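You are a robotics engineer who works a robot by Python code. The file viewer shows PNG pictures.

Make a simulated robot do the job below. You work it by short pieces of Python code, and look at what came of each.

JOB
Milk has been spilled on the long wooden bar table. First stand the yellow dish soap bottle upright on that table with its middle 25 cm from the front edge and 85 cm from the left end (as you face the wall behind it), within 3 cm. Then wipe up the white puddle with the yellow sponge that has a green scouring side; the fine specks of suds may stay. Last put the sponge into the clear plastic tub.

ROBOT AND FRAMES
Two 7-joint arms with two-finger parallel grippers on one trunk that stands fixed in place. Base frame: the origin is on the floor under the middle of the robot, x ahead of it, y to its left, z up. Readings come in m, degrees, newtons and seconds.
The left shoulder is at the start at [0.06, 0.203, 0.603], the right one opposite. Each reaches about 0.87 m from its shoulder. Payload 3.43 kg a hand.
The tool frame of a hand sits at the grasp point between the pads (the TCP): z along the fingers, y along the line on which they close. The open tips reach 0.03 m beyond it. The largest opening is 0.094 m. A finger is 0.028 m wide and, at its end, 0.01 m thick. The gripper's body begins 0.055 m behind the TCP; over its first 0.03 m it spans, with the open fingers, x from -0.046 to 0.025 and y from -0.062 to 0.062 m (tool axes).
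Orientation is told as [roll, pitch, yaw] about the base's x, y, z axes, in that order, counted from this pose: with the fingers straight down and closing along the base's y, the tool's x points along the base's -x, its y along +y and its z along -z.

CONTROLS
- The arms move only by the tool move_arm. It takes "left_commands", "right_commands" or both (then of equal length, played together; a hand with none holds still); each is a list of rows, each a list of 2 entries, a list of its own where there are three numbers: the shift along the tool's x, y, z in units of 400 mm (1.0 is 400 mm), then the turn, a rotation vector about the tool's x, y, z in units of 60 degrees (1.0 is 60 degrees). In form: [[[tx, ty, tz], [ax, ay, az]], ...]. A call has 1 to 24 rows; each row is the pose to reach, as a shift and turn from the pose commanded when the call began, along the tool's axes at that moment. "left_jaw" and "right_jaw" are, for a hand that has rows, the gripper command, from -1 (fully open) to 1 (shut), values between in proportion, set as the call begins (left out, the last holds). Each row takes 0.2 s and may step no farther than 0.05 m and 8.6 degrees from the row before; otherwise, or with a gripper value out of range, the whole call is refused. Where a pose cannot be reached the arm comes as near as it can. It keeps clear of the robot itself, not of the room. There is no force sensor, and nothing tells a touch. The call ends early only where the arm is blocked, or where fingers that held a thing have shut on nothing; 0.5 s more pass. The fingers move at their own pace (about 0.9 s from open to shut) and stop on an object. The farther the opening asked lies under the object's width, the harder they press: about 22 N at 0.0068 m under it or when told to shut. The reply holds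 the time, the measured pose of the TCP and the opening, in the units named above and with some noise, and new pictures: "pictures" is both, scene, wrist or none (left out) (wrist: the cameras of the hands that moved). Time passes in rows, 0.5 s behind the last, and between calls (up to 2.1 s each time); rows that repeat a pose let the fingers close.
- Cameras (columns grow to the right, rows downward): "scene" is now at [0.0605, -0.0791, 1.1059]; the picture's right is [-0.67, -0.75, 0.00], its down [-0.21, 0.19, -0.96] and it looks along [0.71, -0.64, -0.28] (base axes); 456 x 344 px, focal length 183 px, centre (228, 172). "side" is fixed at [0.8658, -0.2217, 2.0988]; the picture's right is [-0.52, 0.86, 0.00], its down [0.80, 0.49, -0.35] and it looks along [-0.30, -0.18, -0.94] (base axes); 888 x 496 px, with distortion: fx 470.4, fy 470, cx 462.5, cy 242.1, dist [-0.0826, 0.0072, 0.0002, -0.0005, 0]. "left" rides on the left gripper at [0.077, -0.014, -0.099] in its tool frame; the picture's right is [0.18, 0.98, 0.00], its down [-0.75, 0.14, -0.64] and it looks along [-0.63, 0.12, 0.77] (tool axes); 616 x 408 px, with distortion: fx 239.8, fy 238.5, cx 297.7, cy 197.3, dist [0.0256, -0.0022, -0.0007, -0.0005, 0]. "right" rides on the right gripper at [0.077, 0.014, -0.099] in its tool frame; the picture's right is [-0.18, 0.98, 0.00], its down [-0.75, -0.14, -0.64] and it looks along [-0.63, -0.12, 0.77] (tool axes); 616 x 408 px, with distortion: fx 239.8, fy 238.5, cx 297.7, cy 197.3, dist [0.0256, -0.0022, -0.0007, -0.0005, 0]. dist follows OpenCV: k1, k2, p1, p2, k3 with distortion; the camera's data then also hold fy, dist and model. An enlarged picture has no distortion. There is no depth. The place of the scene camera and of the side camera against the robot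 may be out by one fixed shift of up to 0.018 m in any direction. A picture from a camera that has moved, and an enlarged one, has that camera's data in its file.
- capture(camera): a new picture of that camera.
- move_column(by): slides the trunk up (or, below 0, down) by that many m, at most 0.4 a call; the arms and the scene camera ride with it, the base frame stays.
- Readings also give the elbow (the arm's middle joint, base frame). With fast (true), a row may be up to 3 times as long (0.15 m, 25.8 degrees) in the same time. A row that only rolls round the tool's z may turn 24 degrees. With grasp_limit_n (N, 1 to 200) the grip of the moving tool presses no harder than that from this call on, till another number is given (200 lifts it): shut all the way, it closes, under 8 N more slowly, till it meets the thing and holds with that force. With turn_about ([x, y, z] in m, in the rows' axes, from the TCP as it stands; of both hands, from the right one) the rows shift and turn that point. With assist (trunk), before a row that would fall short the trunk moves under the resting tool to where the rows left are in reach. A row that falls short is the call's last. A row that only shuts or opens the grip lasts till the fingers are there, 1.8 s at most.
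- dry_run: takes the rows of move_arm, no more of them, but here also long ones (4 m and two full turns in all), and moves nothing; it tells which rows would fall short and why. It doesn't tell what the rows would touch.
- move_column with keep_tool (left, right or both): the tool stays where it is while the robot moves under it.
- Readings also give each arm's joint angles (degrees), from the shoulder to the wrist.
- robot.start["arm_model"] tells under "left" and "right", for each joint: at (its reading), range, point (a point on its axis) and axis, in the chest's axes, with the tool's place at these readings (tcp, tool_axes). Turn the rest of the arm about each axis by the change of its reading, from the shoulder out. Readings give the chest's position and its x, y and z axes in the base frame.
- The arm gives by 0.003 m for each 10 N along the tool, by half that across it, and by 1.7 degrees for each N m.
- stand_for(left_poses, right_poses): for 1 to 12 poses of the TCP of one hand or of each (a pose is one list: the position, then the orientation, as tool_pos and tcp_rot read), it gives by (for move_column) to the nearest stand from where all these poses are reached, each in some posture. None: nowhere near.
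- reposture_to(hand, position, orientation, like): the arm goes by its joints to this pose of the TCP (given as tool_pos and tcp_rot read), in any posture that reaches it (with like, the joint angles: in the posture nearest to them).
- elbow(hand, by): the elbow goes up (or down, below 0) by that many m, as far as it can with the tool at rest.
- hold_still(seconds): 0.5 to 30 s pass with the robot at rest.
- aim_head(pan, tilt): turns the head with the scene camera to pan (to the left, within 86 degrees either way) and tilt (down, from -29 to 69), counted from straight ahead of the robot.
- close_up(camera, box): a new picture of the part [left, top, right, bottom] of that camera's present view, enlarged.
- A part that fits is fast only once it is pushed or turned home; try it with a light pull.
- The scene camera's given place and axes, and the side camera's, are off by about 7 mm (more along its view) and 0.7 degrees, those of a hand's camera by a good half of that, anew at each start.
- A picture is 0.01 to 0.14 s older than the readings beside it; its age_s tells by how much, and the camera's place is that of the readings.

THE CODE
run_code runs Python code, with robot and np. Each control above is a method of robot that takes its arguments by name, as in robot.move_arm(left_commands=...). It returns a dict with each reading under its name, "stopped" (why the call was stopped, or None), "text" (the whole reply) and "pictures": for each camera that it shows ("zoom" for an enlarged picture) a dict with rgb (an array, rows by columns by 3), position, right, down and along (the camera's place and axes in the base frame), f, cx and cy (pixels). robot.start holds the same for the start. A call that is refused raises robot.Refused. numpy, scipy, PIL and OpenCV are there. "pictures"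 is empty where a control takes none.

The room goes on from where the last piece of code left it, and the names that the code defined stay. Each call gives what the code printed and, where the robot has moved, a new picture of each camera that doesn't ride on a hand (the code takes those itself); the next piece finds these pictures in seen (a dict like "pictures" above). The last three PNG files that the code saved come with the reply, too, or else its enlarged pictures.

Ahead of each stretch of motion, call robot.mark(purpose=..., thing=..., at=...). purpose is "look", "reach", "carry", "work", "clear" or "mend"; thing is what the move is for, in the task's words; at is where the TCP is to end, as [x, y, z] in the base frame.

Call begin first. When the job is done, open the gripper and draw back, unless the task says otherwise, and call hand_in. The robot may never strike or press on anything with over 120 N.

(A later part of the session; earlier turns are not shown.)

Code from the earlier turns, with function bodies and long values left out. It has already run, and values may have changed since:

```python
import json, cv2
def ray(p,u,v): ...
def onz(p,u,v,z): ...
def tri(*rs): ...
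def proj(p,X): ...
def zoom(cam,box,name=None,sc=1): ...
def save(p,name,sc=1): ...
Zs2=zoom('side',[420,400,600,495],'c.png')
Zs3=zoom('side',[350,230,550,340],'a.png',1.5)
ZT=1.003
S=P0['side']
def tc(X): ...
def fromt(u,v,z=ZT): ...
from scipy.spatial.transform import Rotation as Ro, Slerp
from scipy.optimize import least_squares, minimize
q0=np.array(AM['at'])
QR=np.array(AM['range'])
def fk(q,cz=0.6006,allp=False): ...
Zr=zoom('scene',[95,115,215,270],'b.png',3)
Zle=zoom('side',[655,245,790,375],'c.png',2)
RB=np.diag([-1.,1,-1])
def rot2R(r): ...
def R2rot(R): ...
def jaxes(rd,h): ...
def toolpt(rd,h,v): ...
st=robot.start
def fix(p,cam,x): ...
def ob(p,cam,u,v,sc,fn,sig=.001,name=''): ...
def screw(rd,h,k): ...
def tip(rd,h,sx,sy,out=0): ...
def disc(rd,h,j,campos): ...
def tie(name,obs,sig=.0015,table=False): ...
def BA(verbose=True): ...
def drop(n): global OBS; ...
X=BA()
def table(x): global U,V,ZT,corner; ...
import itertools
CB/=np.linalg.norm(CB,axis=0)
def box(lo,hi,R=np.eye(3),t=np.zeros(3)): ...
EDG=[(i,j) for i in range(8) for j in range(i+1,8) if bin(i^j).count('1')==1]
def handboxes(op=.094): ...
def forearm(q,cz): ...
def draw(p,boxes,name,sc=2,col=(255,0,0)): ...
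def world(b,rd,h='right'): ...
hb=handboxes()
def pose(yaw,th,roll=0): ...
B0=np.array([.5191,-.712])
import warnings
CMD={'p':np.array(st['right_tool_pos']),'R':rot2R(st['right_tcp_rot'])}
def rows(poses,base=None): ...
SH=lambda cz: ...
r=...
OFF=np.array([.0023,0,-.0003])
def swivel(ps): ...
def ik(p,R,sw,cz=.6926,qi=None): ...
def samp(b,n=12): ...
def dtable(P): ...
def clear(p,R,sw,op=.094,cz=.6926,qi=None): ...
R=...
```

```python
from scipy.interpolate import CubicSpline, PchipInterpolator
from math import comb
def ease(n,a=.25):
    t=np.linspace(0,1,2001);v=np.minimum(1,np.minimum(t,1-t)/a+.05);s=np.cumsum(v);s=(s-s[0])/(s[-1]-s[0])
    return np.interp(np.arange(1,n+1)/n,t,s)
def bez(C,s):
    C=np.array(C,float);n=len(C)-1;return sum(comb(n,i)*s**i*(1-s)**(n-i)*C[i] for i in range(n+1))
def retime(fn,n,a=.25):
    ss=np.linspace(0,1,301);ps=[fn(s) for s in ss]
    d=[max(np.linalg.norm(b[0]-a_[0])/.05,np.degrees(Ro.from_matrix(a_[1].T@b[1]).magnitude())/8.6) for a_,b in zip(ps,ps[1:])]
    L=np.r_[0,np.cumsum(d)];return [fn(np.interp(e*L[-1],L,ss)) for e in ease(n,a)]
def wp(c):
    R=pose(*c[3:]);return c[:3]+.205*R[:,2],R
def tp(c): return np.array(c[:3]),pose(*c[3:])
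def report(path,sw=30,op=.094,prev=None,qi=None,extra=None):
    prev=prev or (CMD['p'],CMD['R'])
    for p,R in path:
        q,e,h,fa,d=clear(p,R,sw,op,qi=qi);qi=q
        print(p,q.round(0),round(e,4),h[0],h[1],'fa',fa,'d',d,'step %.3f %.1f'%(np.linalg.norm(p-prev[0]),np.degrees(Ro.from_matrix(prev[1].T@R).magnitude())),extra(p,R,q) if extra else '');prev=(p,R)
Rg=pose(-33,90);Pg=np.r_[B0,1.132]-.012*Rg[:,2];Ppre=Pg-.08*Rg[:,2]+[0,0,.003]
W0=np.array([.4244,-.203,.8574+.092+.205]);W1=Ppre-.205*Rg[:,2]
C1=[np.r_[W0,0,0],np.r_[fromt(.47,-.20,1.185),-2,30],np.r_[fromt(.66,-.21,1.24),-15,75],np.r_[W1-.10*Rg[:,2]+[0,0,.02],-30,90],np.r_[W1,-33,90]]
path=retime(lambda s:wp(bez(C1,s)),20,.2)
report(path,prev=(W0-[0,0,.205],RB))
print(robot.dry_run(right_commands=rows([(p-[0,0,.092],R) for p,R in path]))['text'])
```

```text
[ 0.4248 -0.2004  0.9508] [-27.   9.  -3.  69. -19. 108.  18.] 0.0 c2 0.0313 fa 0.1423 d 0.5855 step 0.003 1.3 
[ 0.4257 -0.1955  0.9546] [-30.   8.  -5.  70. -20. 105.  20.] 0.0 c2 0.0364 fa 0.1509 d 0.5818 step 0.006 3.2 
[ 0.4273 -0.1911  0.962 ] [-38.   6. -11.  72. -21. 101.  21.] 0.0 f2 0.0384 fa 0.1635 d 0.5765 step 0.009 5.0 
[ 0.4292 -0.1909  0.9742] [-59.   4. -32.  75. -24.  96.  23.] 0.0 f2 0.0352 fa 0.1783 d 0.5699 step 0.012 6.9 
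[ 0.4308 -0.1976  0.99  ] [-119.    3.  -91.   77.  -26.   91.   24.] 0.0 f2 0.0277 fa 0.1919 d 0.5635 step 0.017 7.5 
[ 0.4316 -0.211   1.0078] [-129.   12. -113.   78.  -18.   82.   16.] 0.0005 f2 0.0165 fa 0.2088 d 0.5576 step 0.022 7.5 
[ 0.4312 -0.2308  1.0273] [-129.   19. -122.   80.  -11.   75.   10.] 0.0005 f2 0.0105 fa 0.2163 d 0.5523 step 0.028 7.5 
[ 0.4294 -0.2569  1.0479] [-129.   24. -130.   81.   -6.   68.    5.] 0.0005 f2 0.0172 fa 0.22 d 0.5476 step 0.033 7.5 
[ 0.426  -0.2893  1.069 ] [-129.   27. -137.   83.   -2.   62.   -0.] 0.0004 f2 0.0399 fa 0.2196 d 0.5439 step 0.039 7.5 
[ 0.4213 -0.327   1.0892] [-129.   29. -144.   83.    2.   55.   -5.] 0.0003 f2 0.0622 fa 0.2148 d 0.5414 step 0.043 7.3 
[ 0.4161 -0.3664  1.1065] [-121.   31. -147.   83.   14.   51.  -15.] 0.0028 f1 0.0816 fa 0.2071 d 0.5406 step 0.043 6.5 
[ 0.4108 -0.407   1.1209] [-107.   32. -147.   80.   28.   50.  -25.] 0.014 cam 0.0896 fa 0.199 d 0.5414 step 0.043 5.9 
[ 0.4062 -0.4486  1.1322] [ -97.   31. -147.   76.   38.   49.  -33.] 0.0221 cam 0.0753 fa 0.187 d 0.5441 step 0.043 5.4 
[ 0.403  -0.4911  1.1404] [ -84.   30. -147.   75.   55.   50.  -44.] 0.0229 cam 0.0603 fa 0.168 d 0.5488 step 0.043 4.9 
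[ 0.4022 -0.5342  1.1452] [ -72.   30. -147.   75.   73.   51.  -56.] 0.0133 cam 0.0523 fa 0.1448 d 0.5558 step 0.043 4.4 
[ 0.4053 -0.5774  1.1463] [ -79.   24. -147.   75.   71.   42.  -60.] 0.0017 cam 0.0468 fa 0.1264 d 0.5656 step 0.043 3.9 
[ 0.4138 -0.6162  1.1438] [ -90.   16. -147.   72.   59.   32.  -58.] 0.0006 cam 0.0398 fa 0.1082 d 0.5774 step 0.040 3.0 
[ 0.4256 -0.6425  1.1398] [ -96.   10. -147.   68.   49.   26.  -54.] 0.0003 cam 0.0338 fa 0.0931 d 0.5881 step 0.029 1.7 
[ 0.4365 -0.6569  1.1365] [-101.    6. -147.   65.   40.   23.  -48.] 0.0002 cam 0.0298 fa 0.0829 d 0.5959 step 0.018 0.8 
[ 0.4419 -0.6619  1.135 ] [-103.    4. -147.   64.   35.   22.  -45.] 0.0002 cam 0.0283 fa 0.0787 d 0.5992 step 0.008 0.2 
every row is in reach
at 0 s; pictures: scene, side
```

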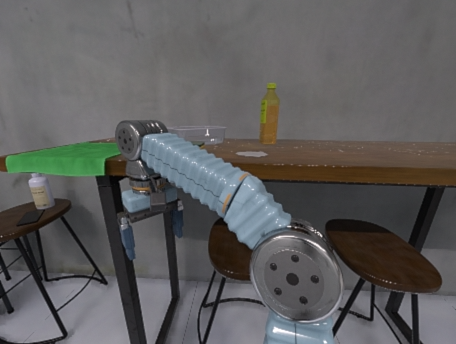

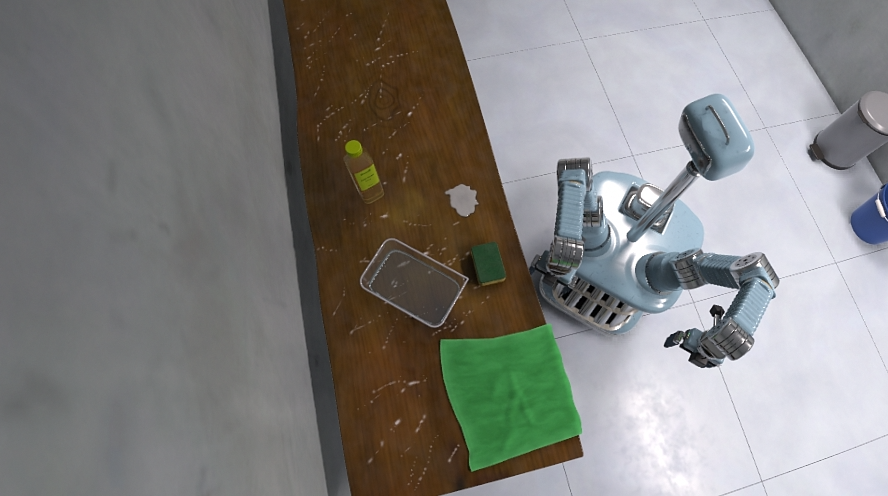

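```python
def dls(q,p,R,cz=.6926):
    q=np.array(q,float)
    for it in range(30):
        pp,RR,ps=fk(q,cz,True);e=np.r_[p-pp-OFF,Ro.from_matrix(R@RR.T).as_rotvec()]
        if np.linalg.norm(e)<1e-4:break
        a=jaxes({'right_joint angles':q},'right');J=np.r_[np.cross(a,pp-ps).T,a.T]
        q+=np.degrees(J.T@np.linalg.solve(J@J.T+1e-4*np.eye(6),e*.6));q=np.clip(q,QR[:,0],QR[:,1])
    return q,np.linalg.norm(e)
def report(path,qi,op=.094,prev=None,extra=None,cz=.6926):
    prev=prev or (CMD['p'],CMD['R']);q=qi
    for p,R in path:
        q,e=dls(q,p,R,cz);d={k:dtable(samp(b)@R.T+p) for k,b in handboxes(op).items()};k=min(d,key=d.get)
        print(p.round(3),q.round(0),'e%.3f sw%.0f %s %.3f fa %.3f d %.3f'%(e,swivel(fk(q,cz,True)[2]),k,d[k],dtable(samp(forearm(q,cz),40)),np.linalg.norm(p-.205*R[:,2]-SH(cz))),'step %.3f %.1f'%(np.linalg.norm(p-prev[0]),np.degrees(Ro.from_matrix(prev[1].T@R).magnitude())),extra(p,R,q) if extra else '');prev=(p,R)
    return q
C1=[np.r_[W0,0,0],np.r_[fromt(.47,-.23,1.205),-2,28],np.r_[fromt(.64,-.24,1.28),-15,72],np.r_[W1-.10*Rg[:,2]+[0,0,.02],-30,90],np.r_[W1,-33,90]]
path=retime(lambda s:wp(bez(C1,s)),20,.2)
q=report(path,q0,prev=(W0-[0,0,.205],RB));report([(Pg,Rg)],q)
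print(robot.dry_run(right_commands=rows([(p-[0,0,.092],R) for p,R in path+[(Pg,Rg)]]))['text'])
```

```text
[ 0.424 -0.199  0.952] [-23.   9.   2.  69. -20. 108.  19.] e0.000 sw31 c2 0.033 fa 0.143 d 0.586 step 0.005 1.3 
[ 0.422 -0.192  0.958] [-24.   8.   3.  70. -21. 106.  21.] e0.000 sw32 c2 0.042 fa 0.154 d 0.582 step 0.010 3.2 
[ 0.42  -0.184  0.969] [-26.   6.   4.  72. -23. 103.  24.] e0.000 sw33 f2 0.048 fa 0.170 d 0.578 step 0.013 5.1 
[ 0.418 -0.181  0.986] [-27.   3.   6.  73. -27.  99.  27.] e0.000 sw34 f2 0.050 fa 0.186 d 0.574 step 0.017 7.0 
[ 0.417 -0.186  1.005] [-29.   0.   7.  75. -31.  95.  29.] e0.000 sw36 f2 0.046 fa 0.197 d 0.570 step 0.020 7.5 
[ 0.417 -0.198  1.026] [-29.  -3.   7.  76. -35.  92.  30.] e0.000 sw38 f2 0.037 fa 0.205 d 0.567 step 0.025 7.5 
[ 0.416 -0.219  1.048] [-29.  -6.   7.  77. -39.  88.  31.] e0.000 sw41 f2 0.039 fa 0.210 d 0.563 step 0.030 7.5 
[ 0.414 -0.246  1.07 ] [-29.  -9.   7.  78. -44.  84.  31.] e0.000 sw44 f2 0.044 fa 0.214 d 0.560 step 0.035 7.5 
[ 0.412 -0.28   1.091] [-28. -13.   6.  79. -47.  79.  30.] e0.000 sw49 f2 0.062 fa 0.217 d 0.557 step 0.041 7.5 
[ 0.408 -0.32   1.11 ] [-27. -16.   3.  79. -50.  73.  29.] e0.000 sw55 f2 0.083 fa 0.217 d 0.554 step 0.044 7.2 
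[ 0.405 -0.361  1.126] [-26. -19.   0.  80. -53.  67.  27.] e0.000 sw61 f1 0.101 fa 0.213 d 0.553 step 0.044 6.4 
[ 0.402 -0.403  1.137] [-25. -21.  -4.  80. -54.  61.  25.] e0.000 sw65 cam 0.108 fa 0.204 d 0.552 step 0.044 5.8 
[ 0.399 -0.446  1.146] [-25. -23.  -9.  80. -56.  54.  23.] e0.000 sw68 cam 0.091 fa 0.191 d 0.553 step 0.044 5.3 
[ 0.399 -0.489  1.151] [-25. -23. -14.  79. -56.  48.  21.] e0.000 sw68 cam 0.072 fa 0.174 d 0.556 step 0.044 4.8 
[ 0.4   -0.533  1.152] [-26. -23. -21.  77. -56.  41.  19.] e0.000 sw67 cam 0.060 fa 0.152 d 0.561 step 0.044 4.3 
[ 0.405 -0.577  1.15 ] [-28. -22. -29.  75. -54.  34.  16.] e0.000 sw64 cam 0.051 fa 0.127 d 0.569 step 0.044 3.8 
[ 0.414 -0.616  1.145] [-33. -20. -39.  71. -50.  29.  12.] e0.000 sw61 cam 0.042 fa 0.105 d 0.579 step 0.040 2.9 
[ 0.426 -0.642  1.14 ] [-39. -17. -50.  68. -46.  25.   9.] e0.000 sw57 cam 0.034 fa 0.089 d 0.588 step 0.030 1.7 
[ 0.436 -0.657  1.137] [-46. -15. -59.  65. -43.  24.   6.] e0.000 sw54 cam 0.030 fa 0.080 d 0.596 step 0.019 0.8 
[ 0.442 -0.662  1.135] [-50. -15. -63.  64. -42.  23.   5.] e0.000 sw53 cam 0.028 fa 0.076 d 0.599 step 0.008 0.2 
[ 0.509 -0.705  1.132] [-110.  -21. -113.   37.  -44.   31.   -4.] e0.000 sw60 cam 0.025 fa 0.012 d 0.649 step 0.579 94.7 
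every row is in reach
at 0 s; pictures: scene, side
```

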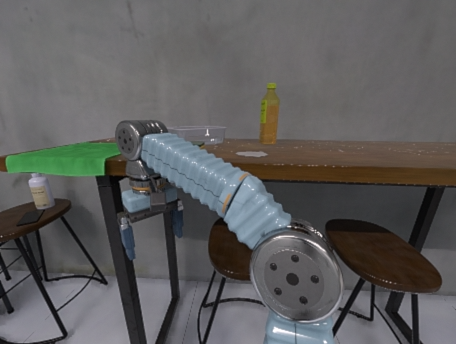

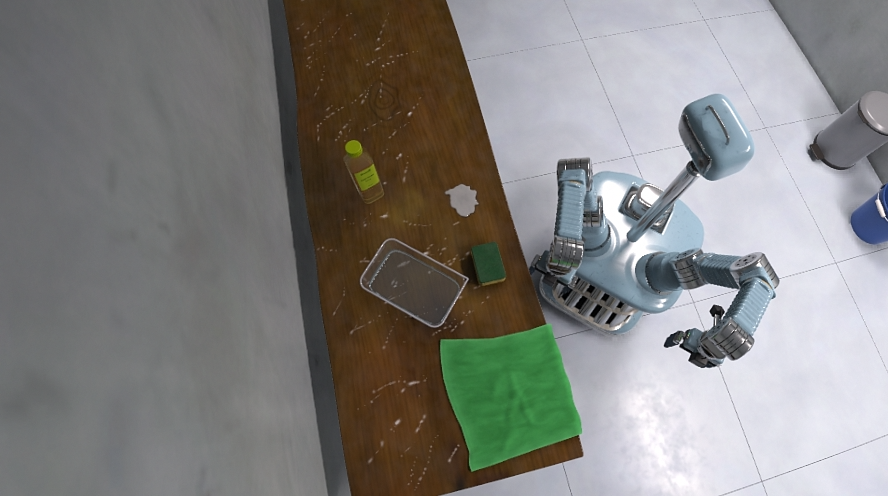

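```python
robot.mark(purpose='reach',thing='yellow dish soap bottle',at=[float(a) for a in Pg])
r=robot.move_column(by=0.092)
print(r['text'])
```

```text
time: 1.7
left_tool_pos: [0.4241, 0.2026, 0.9765]
left_tcp_rot: [-0.1, 0.3, 0.0]
left_opening: 0.0939
left_joint angles: [-29.8, 12.3, -6.9, 60.0, -18.7, 114.6, 16.1]
left_elbow: [0.1548, 0.2663, 1.0211]
right_tool_pos: [0.4251, -0.2028, 0.9492]
right_tcp_rot: [0.0, 0.1, 0.0]
right_opening: 0.0941
right_joint angles: [-21.8, 9.6, 2.2, 68.7, -19.7, 109.1, 18.7]
right_elbow: [0.1422, -0.2817, 1.0183]
trunk travel left (down, up): [-0.25, 0.0]
chest position: [0.002, -0.0002, 0.6943]
chest axes: [[1.0, 0.0, -0.002], [0.0, 1.0, 0.0001], [0.002, -0.0001, 1.0]]
head pan, tilt: [-41.8, 16.4]
at 2 s; pictures: scene, side
```

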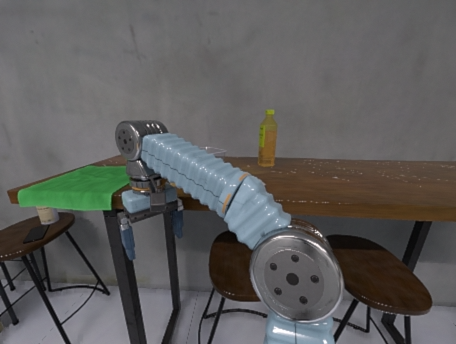

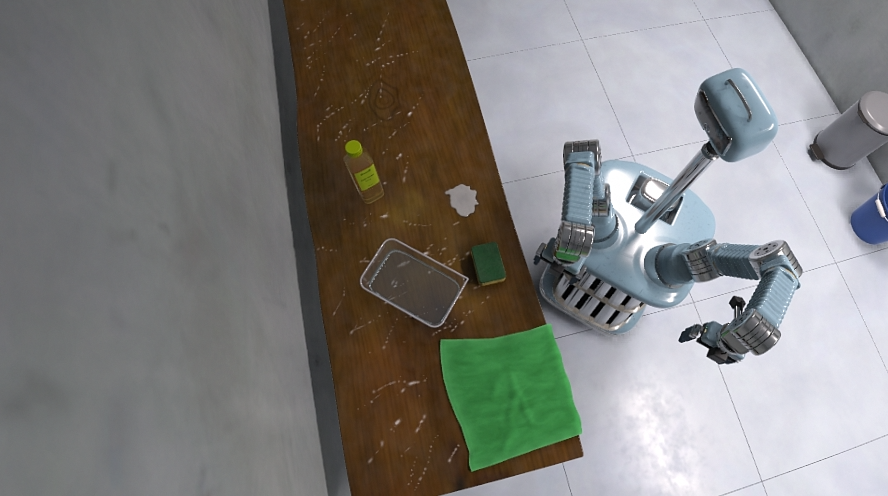

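```python
CMD={'p':np.array([.4246,-.203,.9494]),'R':rot2R([0,.1,0])}
LAST=r
def go(path,**kw):
    global LAST
    r=robot.move_arm(right_commands=rows(path),**kw);LAST=r
    if r['stopped'] is None: CMD['p'],CMD['R']=path[-1][0].copy(),path[-1][1].copy()
    print('stopped',r['stopped'],'t',r['time'],'pos',r['right_tool_pos'],'err',np.array(r['right_tool_pos'])-path[-1][0],'rot err',Ro.from_matrix(rot2R(r['right_tcp_rot'])@path[-1][1].T).as_rotvec(degrees=True),'open',r['right_opening'])
    print('q',r['right_joint angles'],'sw %.0f'%swivel(fk(r['right_joint angles'],.6926,True)[2]),'elbow',r['right_elbow'],'trunk',r['trunk travel left (down, up)'])
    if r['stopped'] or 'short' in r['text']: print(r['text'])
    return r
d=robot.dry_run(right_commands=rows(path+[(Pg,Rg)]));print(d['text'])
if d['text'].startswith('every row'):
    r=go(path,right_jaw=-1,pictures='wrist');rpre=r
    save(r['pictures']['right'],'r.png',2)
    Zp1=zoom('side',[330,110,490,220],'a.png',2)
    Zp2=zoom('scene',[235,95,345,178],'b.png',2.5)
```

```text
every row is in reach
stopped None t 6.8 pos [0.4406, -0.662, 1.1359] err [-0.0013 -0.0001  0.0009] rot err [-0.0652  0.0758 -0.    ] open 0.0941
q [-48.8, -14.7, -62.5, 63.8, -41.4, 23.3, 5.2] sw 53 elbow [0.0368, -0.3885, 0.9819] trunk [-0.25, 0.0]
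at 7 s; pictures: scene, side, r.png, a.png, b.png
```

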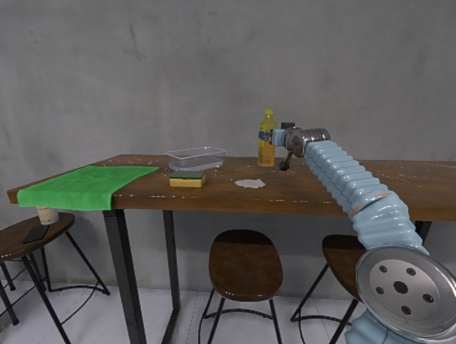

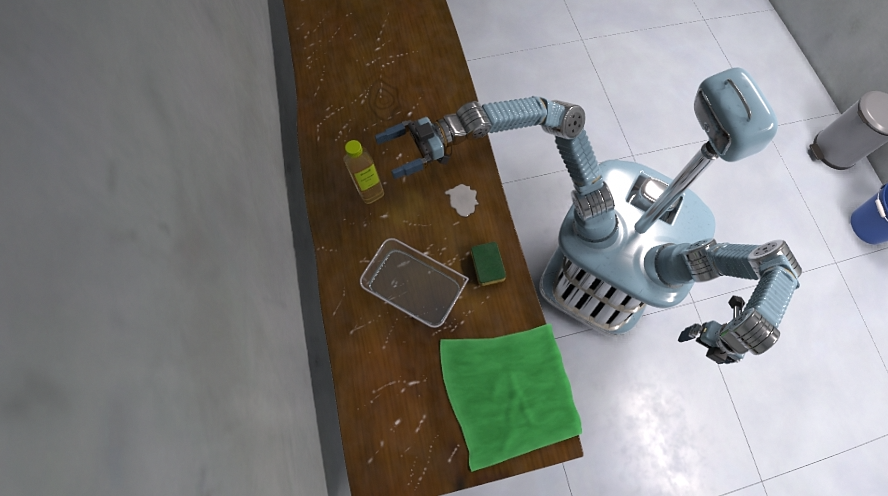

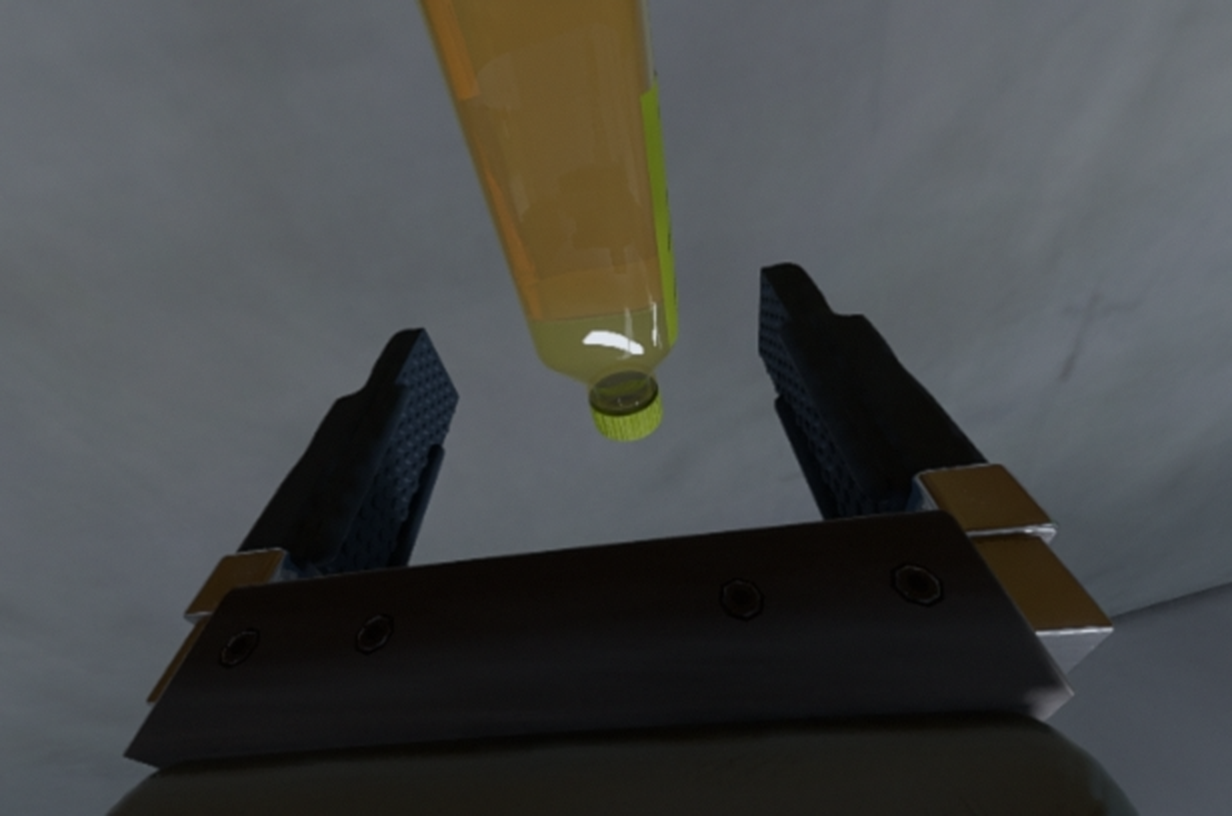

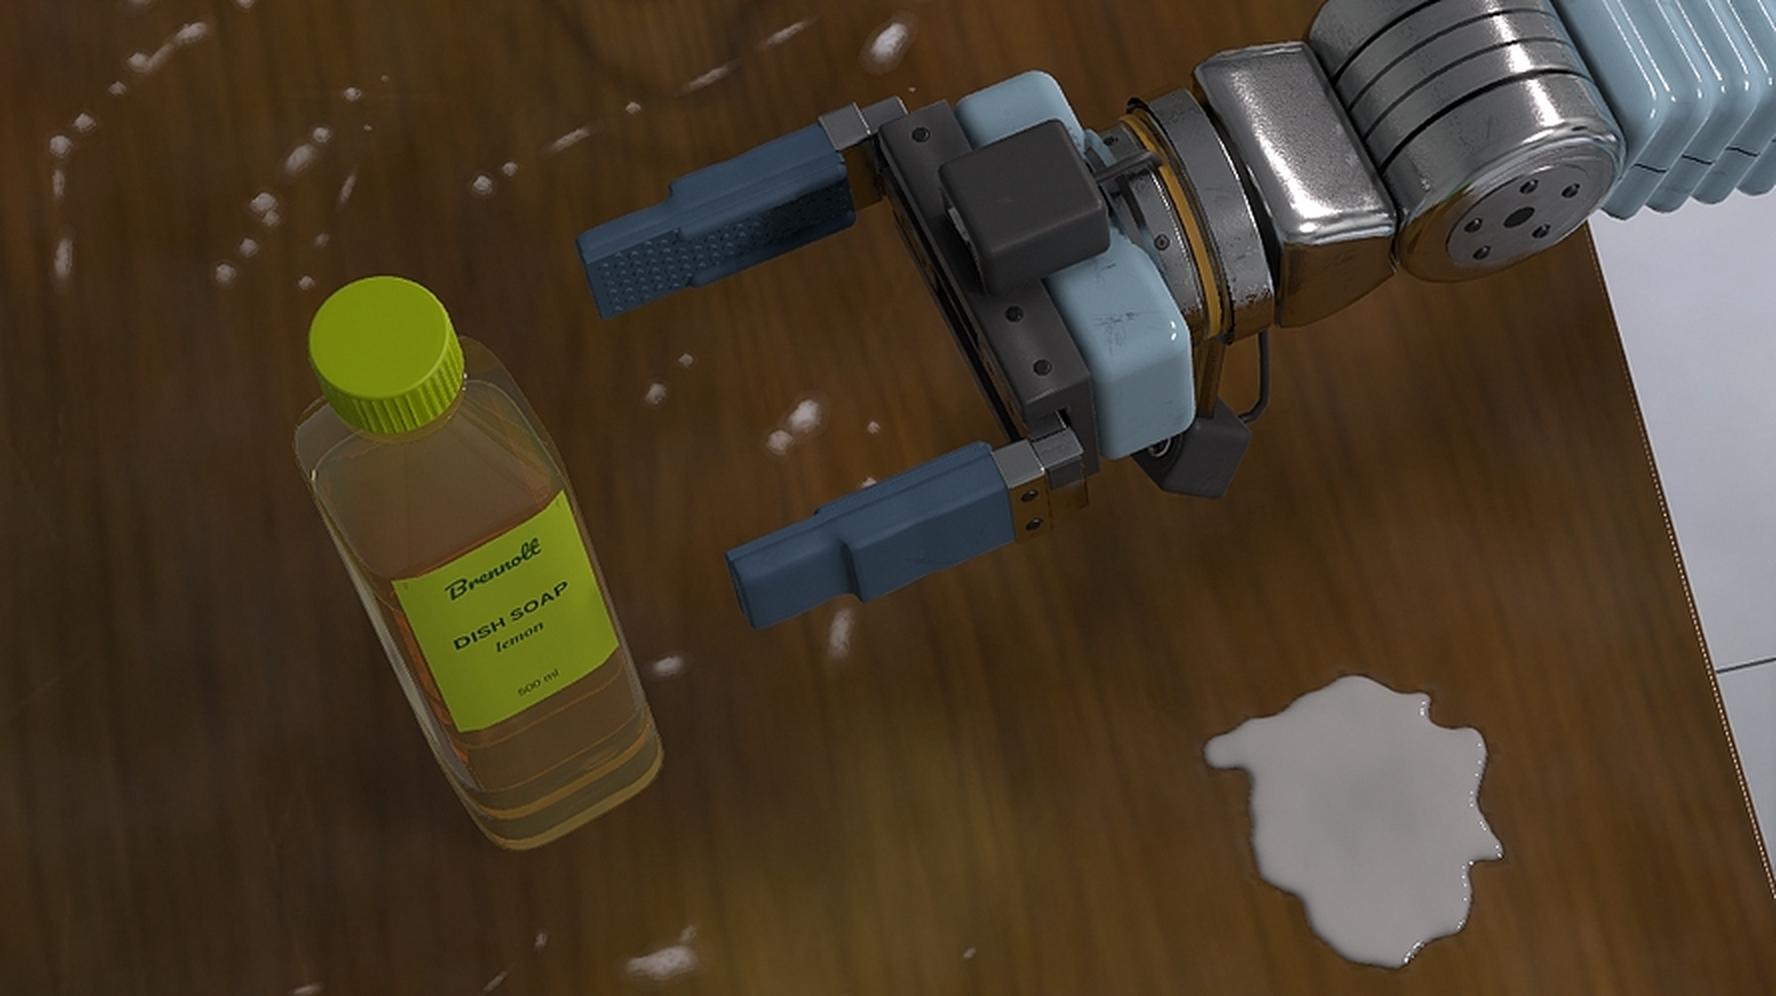

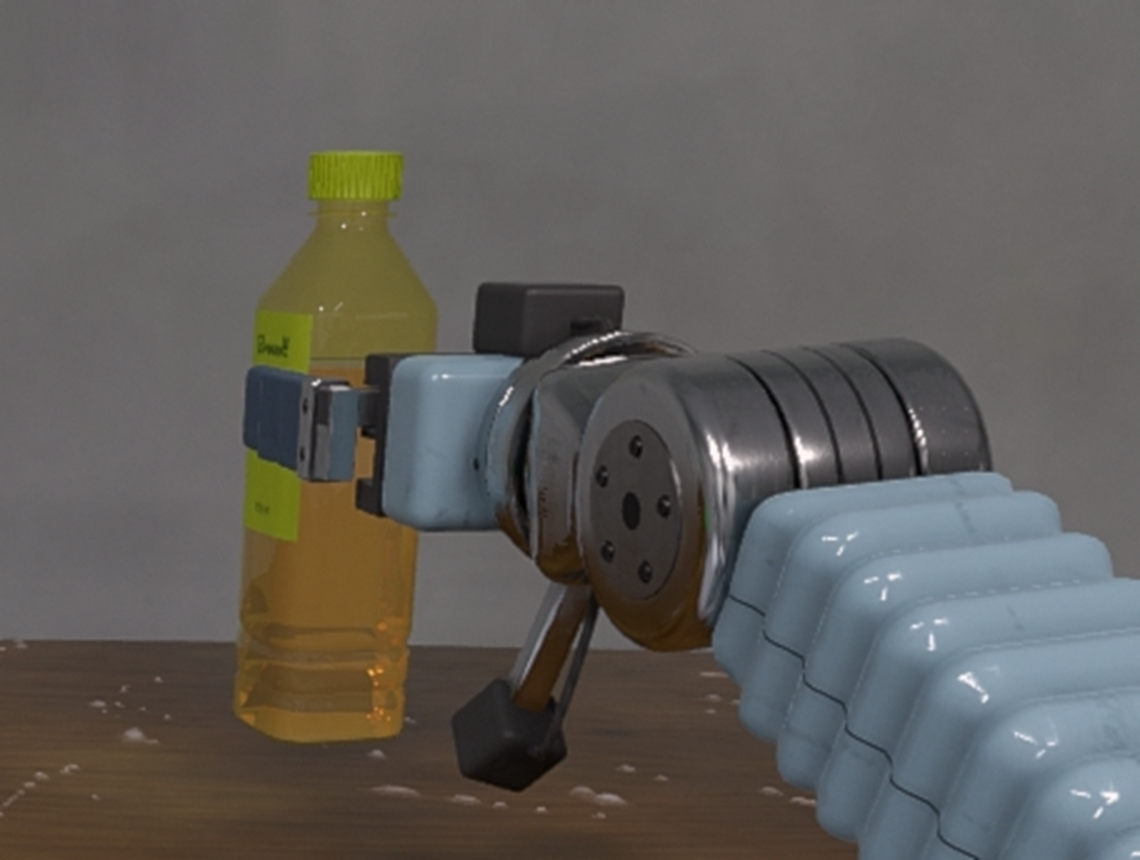

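```python
r=rpre
def screwb(rd,h,k): return lambda x: toolpt(rd,h,[-x['scr'][0],[-x['scr'][3],-x['scr'][2],x['scr'][2],x['scr'][3]][k],x['scr'][1]])
rp=dict(r);rp['right_tool_pos']=list((np.array(r['right_tool_pos'])+Ppre)/2)
for k,u,v in[(0,921,134),(2,1014,314),(3,1042,367)]: ob(Zp1,'side',u,v,2,screwb(rp,'right',k),.001,'scrb')
for u,v,sx,sy in[(583,262,-1,-1),(605,320,1,-1),(725,552,-1,1)]: ob(Zp1,'side',u,v,2,tip(rp,'right',sx,sy),.0015,'tip2')
ob(Zp1,'side',1519,217,2,disc(rp,'right',5,S['position']),.001,'wr2');ob(Zp2,'scene',631,510,2.5,disc(rp,'right',5,Zp2['position']),.001,'wr2')
ob(Zp2,'scene',311,316,2.5,lambda x:x['lab1'],.0008,'lab1');ob(Zp2,'scene',297,541,2.5,lambda x:x['lab2'],.0008,'lab2');ob(Zp2,'scene',357,152,2.5,lambda x:x['cap'],.001,'cap')
Hp=r['pictures']['right']
ob(Hp,'right',668,344,2,lambda x:x['lab1'],.001,'lab1');ob(Hp,'right',641,96,2,lambda x:x['lab2'],.001,'lab2')
X=BA();sp,tb=table(X)
Zq1=zoom('scene',[155,135,275,205],'a.png',3.5)
Zq2=zoom('scene',[0,160,80,220],'b.png',2)
Zq3=zoom('scene',[160,140,236,197],'c.png',3)
```

```text
c [-0.0015 -0.0073  0.0003] [0.0031 0.0032 0.003 ]
scene_t [ 0.0029 -0.001   0.0048] [0.0033 0.003  0.0031]
scene_r [-0.0088 -0.0032 -0.0099] [0.0027 0.0026 0.0022]
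side_t [ 0.0057  0.0003 -0.0007] [0.0033 0.0036 0.0031]
side_r [-0.0004  0.0012 -0.0025] [0.0032 0.0023 0.0013]
right_t [ 0.0016 -0.0051  0.0066] [0.0004 0.0006 0.0007]
right_r [ 0.0005 -0.0011  0.0006] [0.0036 0.0034 0.0032]
left_t [-0.0033  0.0017  0.0002] [0.0004 0.0006 0.0009]
left_r [-0.0004 -0.0003  0.001 ] [0.004  0.0039 0.0034]
d [0.0362 0.0468 0.0549] [0.0007 0.0016 0.0023]
scr [ 0.0239 -0.0643  0.0216  0.0394] [0.0007 0.0005 0.0003 0.0004]
tw [0.0129] [0.0005]
zt [1.0001] [0.0013]
lab1 [ 0.5055 -0.6762  1.1648] [0.0009 0.0008 0.0009]
lab2 [ 0.5053 -0.676   1.0816] [0.0009 0.0008 0.0008]
cap [ 0.5159 -0.7104  1.2234] [0.001  0.0011 0.0011]
tubc [ 0.5987 -0.3657  1.0636] [0.0016 0.0013 0.0016]
sp1 [ 0.5546 -0.6438] [0.0018 0.0019]
sp3 [ 0.4398 -0.6578] [0.0018 0.002 ]
pud [ 0.4087 -0.495 ] [0.0018 0.0018]
[('scr', 'sc', 0.1), ('scr', 'sc', 0.4), ('scr', 'sc', 0.1), ('scr', 'sc', 0.0), ('scr', 'ri', 0.1), ('scr', 'ri', 0.1), ('scr', 'ri', 0.1), ('scr', 'ri', 0.1), ('scr', 'le', 0.1), ('scr', 'le', 0.2), ('scr', 'le', 0.2), ('scr', 'le', 0.0), ('tip', 'sc', 1.2), ('tip', 'sc', 0.5), ('tip', 'sc', 1.5), ('tip', 'ri', 1.6), ('tip', 'ri', 1.7), ('tip', 'ri', 1.5), ('tip', 'ri', 0.7), ('wr', 'sc', 0.8), ('el', 'sc', 1.8), ('disc', 'si', 1.0), ('disc', 'si', 1.0), ('disc', 'si', 0.5), ('lab1', 'si', 0.4), ('lab1', 'sc', 0.4), ('lab2', 'si', 0.2), ('lab2', 'sc', 0.3), ('cap', 'si', 0.3), ('cap', 'sc', 0.5), ('tubc', 'si', 0.0), ('tubc', 'sc', 0.0), ('sp1', 'si', 0.1), ('sp1', 'sc', 0.5), ('sp3', 'si', 1.0), ('sp3', 'sc', 0.9), ('pud', 'si', 0.6), ('pud', 'sc', 0.6), ('scrb', 'si', 0.3), ('scrb', 'si', 0.4), ('scrb', 'si', 0.3), ('tip2', 'si', 1.3), ('tip2', 'si', 0.8), ('tip2', 'si', 0.6), ('wr2', 'si', 0.7), ('wr2', 'sc', 0.7), ('lab1', 'sc', 0.4), ('lab2', 'sc', 0.2),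 ('cap', 'sc', 0.4), ('lab1', 'ri', 0.7), ('lab2', 'ri', 0.3)]
ZT 0.9995617106813086 corner [0.798  0.0491 0.9996] V -45.240443657662304 [-0.0002 -0.004   0.0009 -0.002  -0.0035  0.0025 -0.003   0.    ] [-0.0011 -0.0007 -0.0008] goal [ 0.3705 -0.7269  1.003 ]
sponge [ 0.5317 -0.3499  1.0326] [0.4701 0.0958] tub [[ 0.6052 -0.5826  1.0636]
 [ 0.5983 -0.3651  1.0636]
 [ 0.7377 -0.3602  1.0636]
 [ 0.7454 -0.5737  1.0636]]
at 7 s; pictures: a.png, b.png, c.png
```

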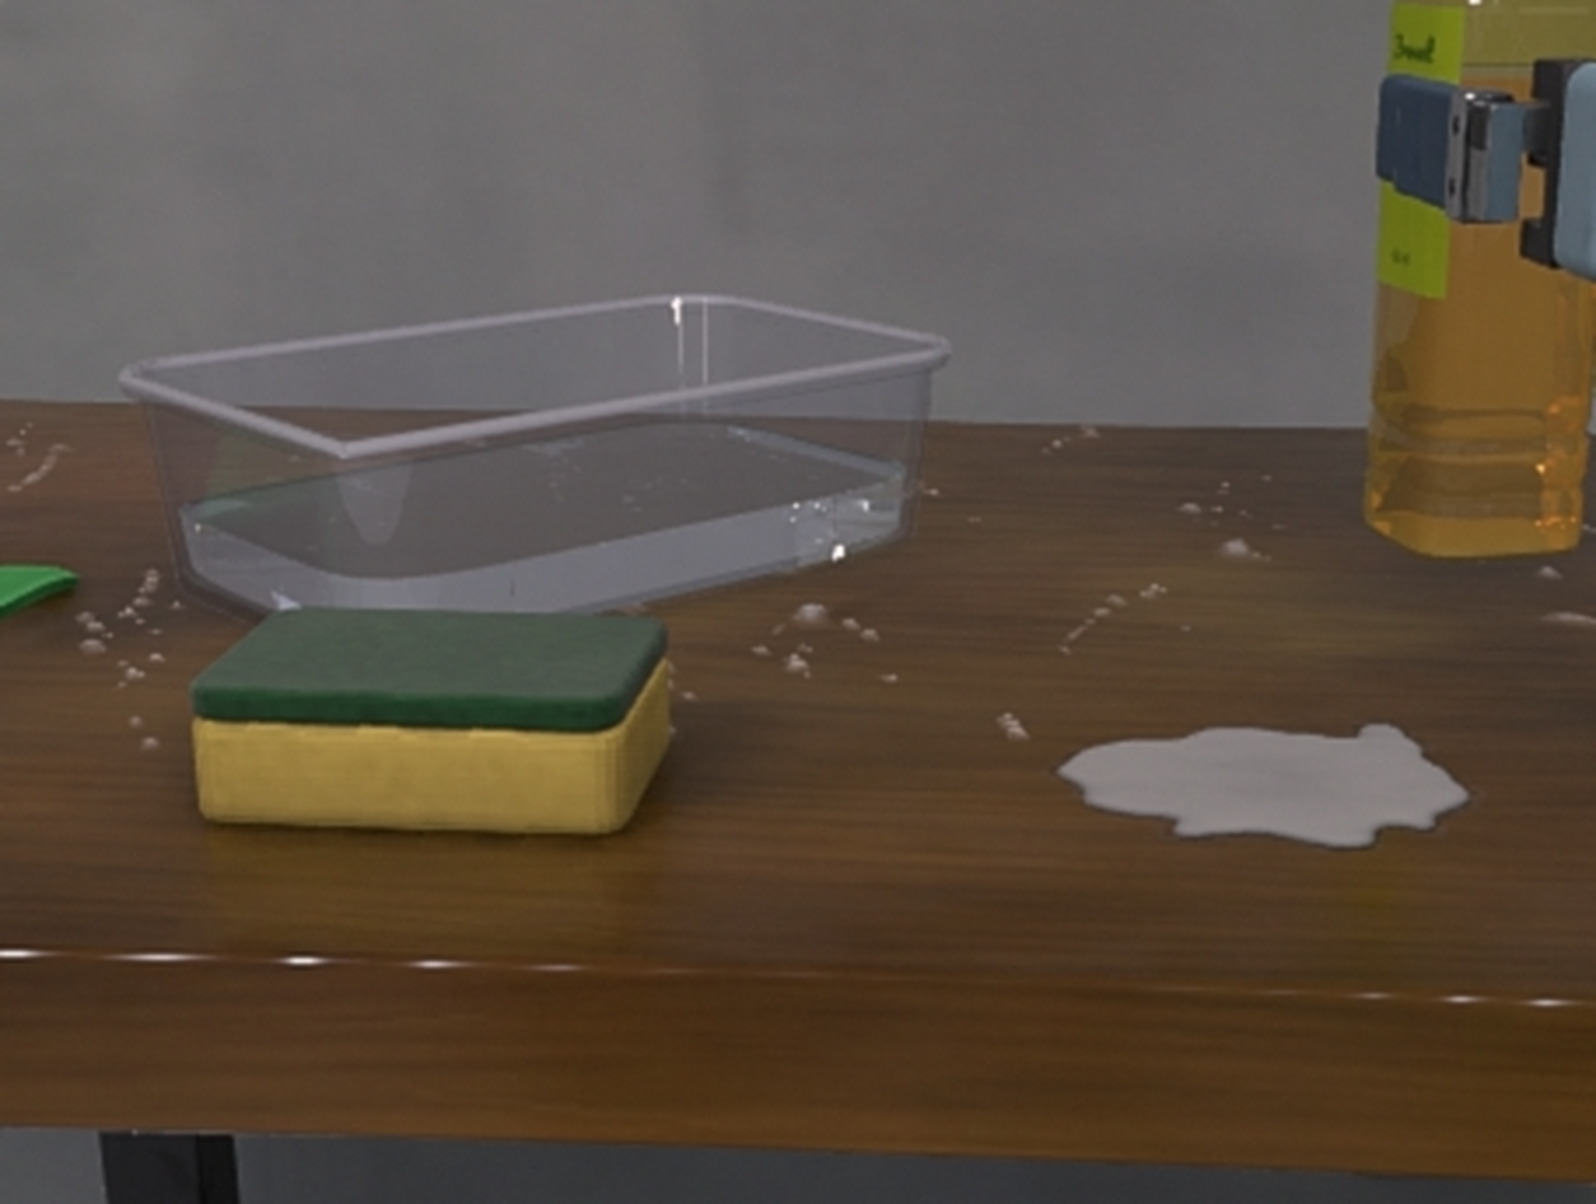

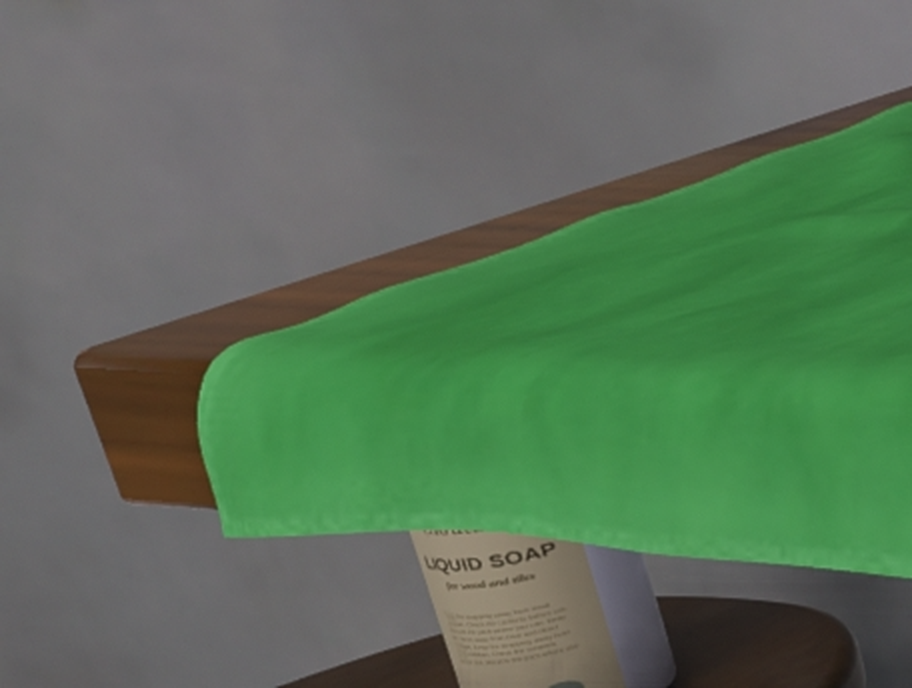

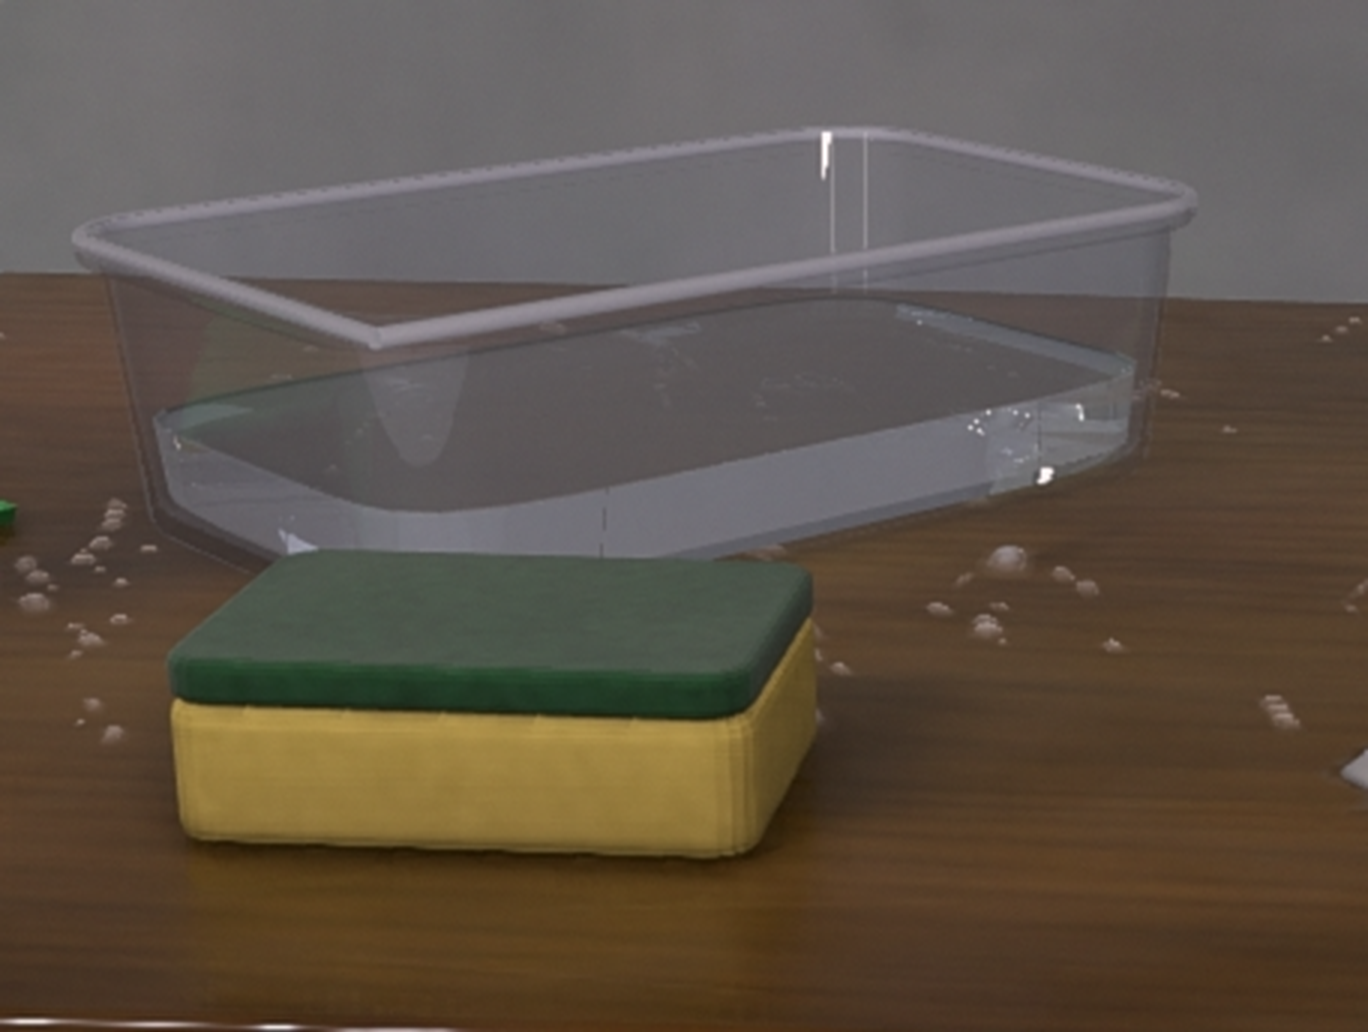

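```python
ob(Zq3,'scene',377,339,3,lambda x:x['tubc'],.001,'tubc')
tie('tcorner',[(Zs2,'side',800,290,1),(Zq2,'scene',76,361,2)],.002)
tie('sp5',[(Zs3,'side',637,65,1.5),(Zq3,'scene',1280,715,3)],.001,True)
tie('sp6',[(Zs3,'side',712,174,1.5),(Zq3,'scene',1114,647,3)],.05,False);drop('sp6')
tie('pd1',[(Zp1,'side',1208,750,2),(Zq1,'scene',1378,726,3.5)],.0012,True)
tie('pd2',[(Zp1,'side',1500,853,2),(Zq1,'scene',1180,836,3.5)],.0012,True)
X=BA();sp,tb=table(X)
f=fix(Zq3,'scene',X)
print('sponge bottom front',tc(onz(f,200/3,840/3,ZT)),tc(onz(f,735/3,857/3,ZT)))
for h in(.029,.031,.033): print(h,tc(onz(f,450/3,662/3,ZT+h)),tc(onz(f,550/3,555/3,ZT+h)))
B0=X['cap'][:2].copy();G=fromt(.85,.25)[:2]
qn=np.array(rpre['right_joint angles'])
def line(a,b,n,acc=.3):
    sl=Slerp([0,1],Ro.from_matrix([a[1],b[1]]));return [(a[0]+(b[0]-a[0])*s,sl(min(s,1)).as_matrix()) for s in ease(n,acc)]
for yaw,z,sh in[(-33,1.132,.012),(-36,1.137,.014)]:
    Rg=pose(yaw,90);Pg=np.r_[B0,z]-sh*Rg[:,2]
    q=report(line((CMD['p'],CMD['R']),(Pg,Rg),8),qn);print()
```

```text
c [-0.0028 -0.0097 -0.0036] [0.0031 0.0032 0.003 ]
scene_t [ 0.0028 -0.0002  0.0043] [0.0033 0.003  0.003 ]
scene_r [-0.0007 -0.0098 -0.0018] [0.0026 0.0024 0.0021]
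side_t [ 0.0045 -0.0001 -0.0004] [0.0033 0.0036 0.0031]
side_r [ 0.      0.0032 -0.0036] [0.0031 0.0022 0.0013]
right_t [ 0.0016 -0.005   0.0067] [0.0004 0.0006 0.0007]
right_r [ 0.0005 -0.0005  0.0014] [0.0036 0.0034 0.0032]
left_t [-0.0032  0.0017  0.0004] [0.0004 0.0006 0.0009]
left_r [-0.0004 -0.0003  0.001 ] [0.004  0.0039 0.0034]
d [0.0368 0.0502 0.0577] [0.0007 0.0015 0.0022]
scr [ 0.024  -0.0643  0.0215  0.0393] [0.0007 0.0005 0.0003 0.0004]
tw [0.0128] [0.0005]
zt [0.9952] [0.0008]
lab1 [ 0.5053 -0.6759  1.1649] [0.0009 0.0008 0.0009]
lab2 [ 0.5054 -0.6752  1.0818] [0.0009 0.0008 0.0008]
cap [ 0.5155 -0.71    1.2234] [0.001  0.0011 0.0011]
tubc [ 0.5984 -0.365   1.0654] [0.0015 0.001  0.0011]
sp1 [ 0.5543 -0.6444] [0.0018 0.0019]
sp3 [ 0.4395 -0.6587] [0.0018 0.002 ]
pud [ 0.4081 -0.496 ] [0.0018 0.0018]
tcorner [0.7949 0.0485 1.0026] [0.0022 0.0018 0.0025]
sp5 [ 0.5098 -0.4876] [0.001  0.0009]
pd1 [ 0.4165 -0.5461] [0.0011 0.0012]
pd2 [ 0.3994 -0.4571] [0.0011 0.0011]
[('scr', 'sc', 0.3), ('scr', 'sc', 0.1), ('scr', 'sc', 0.3), ('scr', 'sc', 0.2), ('scr', 'ri', 0.1), ('scr', 'ri', 0.1), ('scr', 'ri', 0.1), ('scr', 'ri', 0.0), ('scr', 'le', 0.1), ('scr', 'le', 0.2), ('scr', 'le', 0.2), ('scr', 'le', 0.0), ('tip', 'sc', 0.8), ('tip', 'sc', 1.7), ('tip', 'sc', 1.8), ('tip', 'ri', 1.6), ('tip', 'ri', 1.8), ('tip', 'ri', 1.5), ('tip', 'ri', 0.6), ('wr', 'sc', 1.4), ('el', 'sc', 2.3), ('disc', 'si', 3.7), ('disc', 'si', 1.2), ('disc', 'si', 0.8), ('lab1', 'si', 1.0), ('lab1', 'sc', 0.4), ('lab2', 'si', 1.3), ('lab2', 'sc', 0.6), ('cap', 'si', 0.2), ('cap', 'sc', 0.8), ('tubc', 'si', 1.9), ('tubc', 'sc', 0.2), ('sp1', 'si', 2.5), ('sp1', 'sc', 5.5), ('sp3', 'si', 3.5), ('sp3', 'sc', 5.2), ('pud', 'si', 1.7), ('pud', 'sc', 4.3), ('scrb', 'si', 0.2), ('scrb', 'si', 0.4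), ('scrb', 'si', 0.5), ('tip2', 'si', 1.4), ('tip2', 'si', 1.2), ('tip2', 'si', 0.7), ('wr2', 'si', 1.4), ('wr2', 'sc', 2.2), ('lab1', 'sc', 1.1), ('lab2', 'sc', 1.2), ('cap', 'sc', 0.5), ('lab1', 'ri', 0.8), ('lab2', 'ri', 0.9), ('tubc', 'sc', 0.9), ('tcorner', 'si', 3.7), ('tcorner', 'sc', 3.7), ('sp5', 'si', 13.8), ('sp5', 'sc', 14.3), ('pd1', 'si', 3.9), ('pd1', 'sc', 5.3), ('pd2', 'si', 2.9), ('pd2', 'sc', 4.1)]
ZT 0.9947429226111292 corner [0.7952 0.0477 0.9947] V -45.222668025338656 [-0.0002 -0.004   0.0009 -0.002  -0.0035  0.0025 -0.003   0.    ] [-0.001  -0.0006 -0.0008] goal [ 0.3679 -0.7284  1.003 ]
sponge [ 0.5288 -0.3519  1.0277] [0.4706 0.096 ] tub [[ 0.6043 -0.5823  1.0654]
 [ 0.5972 -0.3662  1.0654]
 [ 0.7358 -0.3612  1.0654]
 [ 0.7436 -0.5733  1.0654]]
sponge bottom front [0.4164 0.0847] [0.5074 0.083 ]
0.029 [0.458  0.0946] [0.4576 0.159 ]
0.031 [0.4599 0.0886] [0.4596 0.1522]
0.033 [0.4619 0.0825] [0.4615 0.1454]
[ 0.445 -0.664  1.135] [-52. -14. -66.  63. -41.  23.   4.] e0.000 sw52 cam 0.033 fa 0.077 d 0.601 step 0.003 0.0 
[ 0.452 -0.669  1.135] [-58. -14. -72.  61. -39.  23.   3.] e0.000 sw52 cam 0.033 fa 0.072 d 0.606 step 0.009 0.0 
[ 0.463 -0.676  1.134] [-69. -14. -82.  57. -39.  24.   2.] e0.000 sw52 cam 0.032 fa 0.064 d 0.614 step 0.013 0.0 
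[ 0.474 -0.683  1.133] [-80. -15. -91.  54. -41.  25.   2.] e0.000 sw54 cam 0.032 fa 0.054 d 0.622 step 0.013 0.0 
[ 0.485 -0.69   1.133] [-90. -17. -97.  49. -44.  27.   2.] e0.000 sw57 cam 0.031 fa 0.042 d 0.630 step 0.013 0.0 
[ 0.495 -0.697  1.132] [ -98.  -20. -102.   45.  -48.   29.    1.] e0.000 sw61 cam 0.031 fa 0.029 d 0.638 step 0.013 0.0 
[ 0.503 -0.702  1.132] [-104.  -22. -104.   41.  -50.   31.    0.] e0.000 sw63 cam 0.030 fa 0.018 d 0.644 step 0.009 0.0 
[ 0.505 -0.704  1.132] [-106.  -22. -105.   39.  -51.   32.   -0.] e0.000 sw65 cam 0.030 fa 0.014 d 0.646 step 0.003 0.0 

[ 0.445 -0.664  1.135] [-51. -14. -66.  63. -41.  23.   5.] e0.000 sw52 cam 0.033 fa 0.077 d 0.601 step 0.003 0.1 
[ 0.452 -0.668  1.135] [-57. -13. -72.  61. -39.  23.   4.] e0.000 sw51 cam 0.034 fa 0.074 d 0.606 step 0.009 0.3 
[ 0.462 -0.675  1.136] [-68. -13. -83.  58. -39.  24.   3.] e0.000 sw50 cam 0.034 fa 0.068 d 0.614 step 0.012 0.5 
[ 0.473 -0.682  1.136] [-80. -13. -93.  54. -41.  25.   4.] e0.000 sw51 cam 0.034 fa 0.060 d 0.622 step 0.013 0.5 
[ 0.484 -0.689  1.136] [ -91.  -15. -101.   50.  -46.   27.    5.] e0.000 sw53 cam 0.035 fa 0.050 d 0.630 step 0.013 0.5 
[ 0.494 -0.695  1.137] [-100.  -18. -106.   45.  -50.   29.    6.] e0.000 sw57 cam 0.035 fa 0.038 d 0.638 step 0.012 0.5 
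[ 0.501 -0.7    1.137] [-106.  -20. -108.   41.  -53.   31.    6.] e0.000 sw60 cam 0.035 fa 0.029 d 0.643 step 0.009 0.3 
[ 0.504 -0.702  1.137] [-108.  -21. -109.   40.  -54.   31.    6.] e0.000 sw61 cam 0.035 fa 0.025 d 0.646 step 0.003 0.1
at 7 s; pictures: none, as the robot has not moved
```

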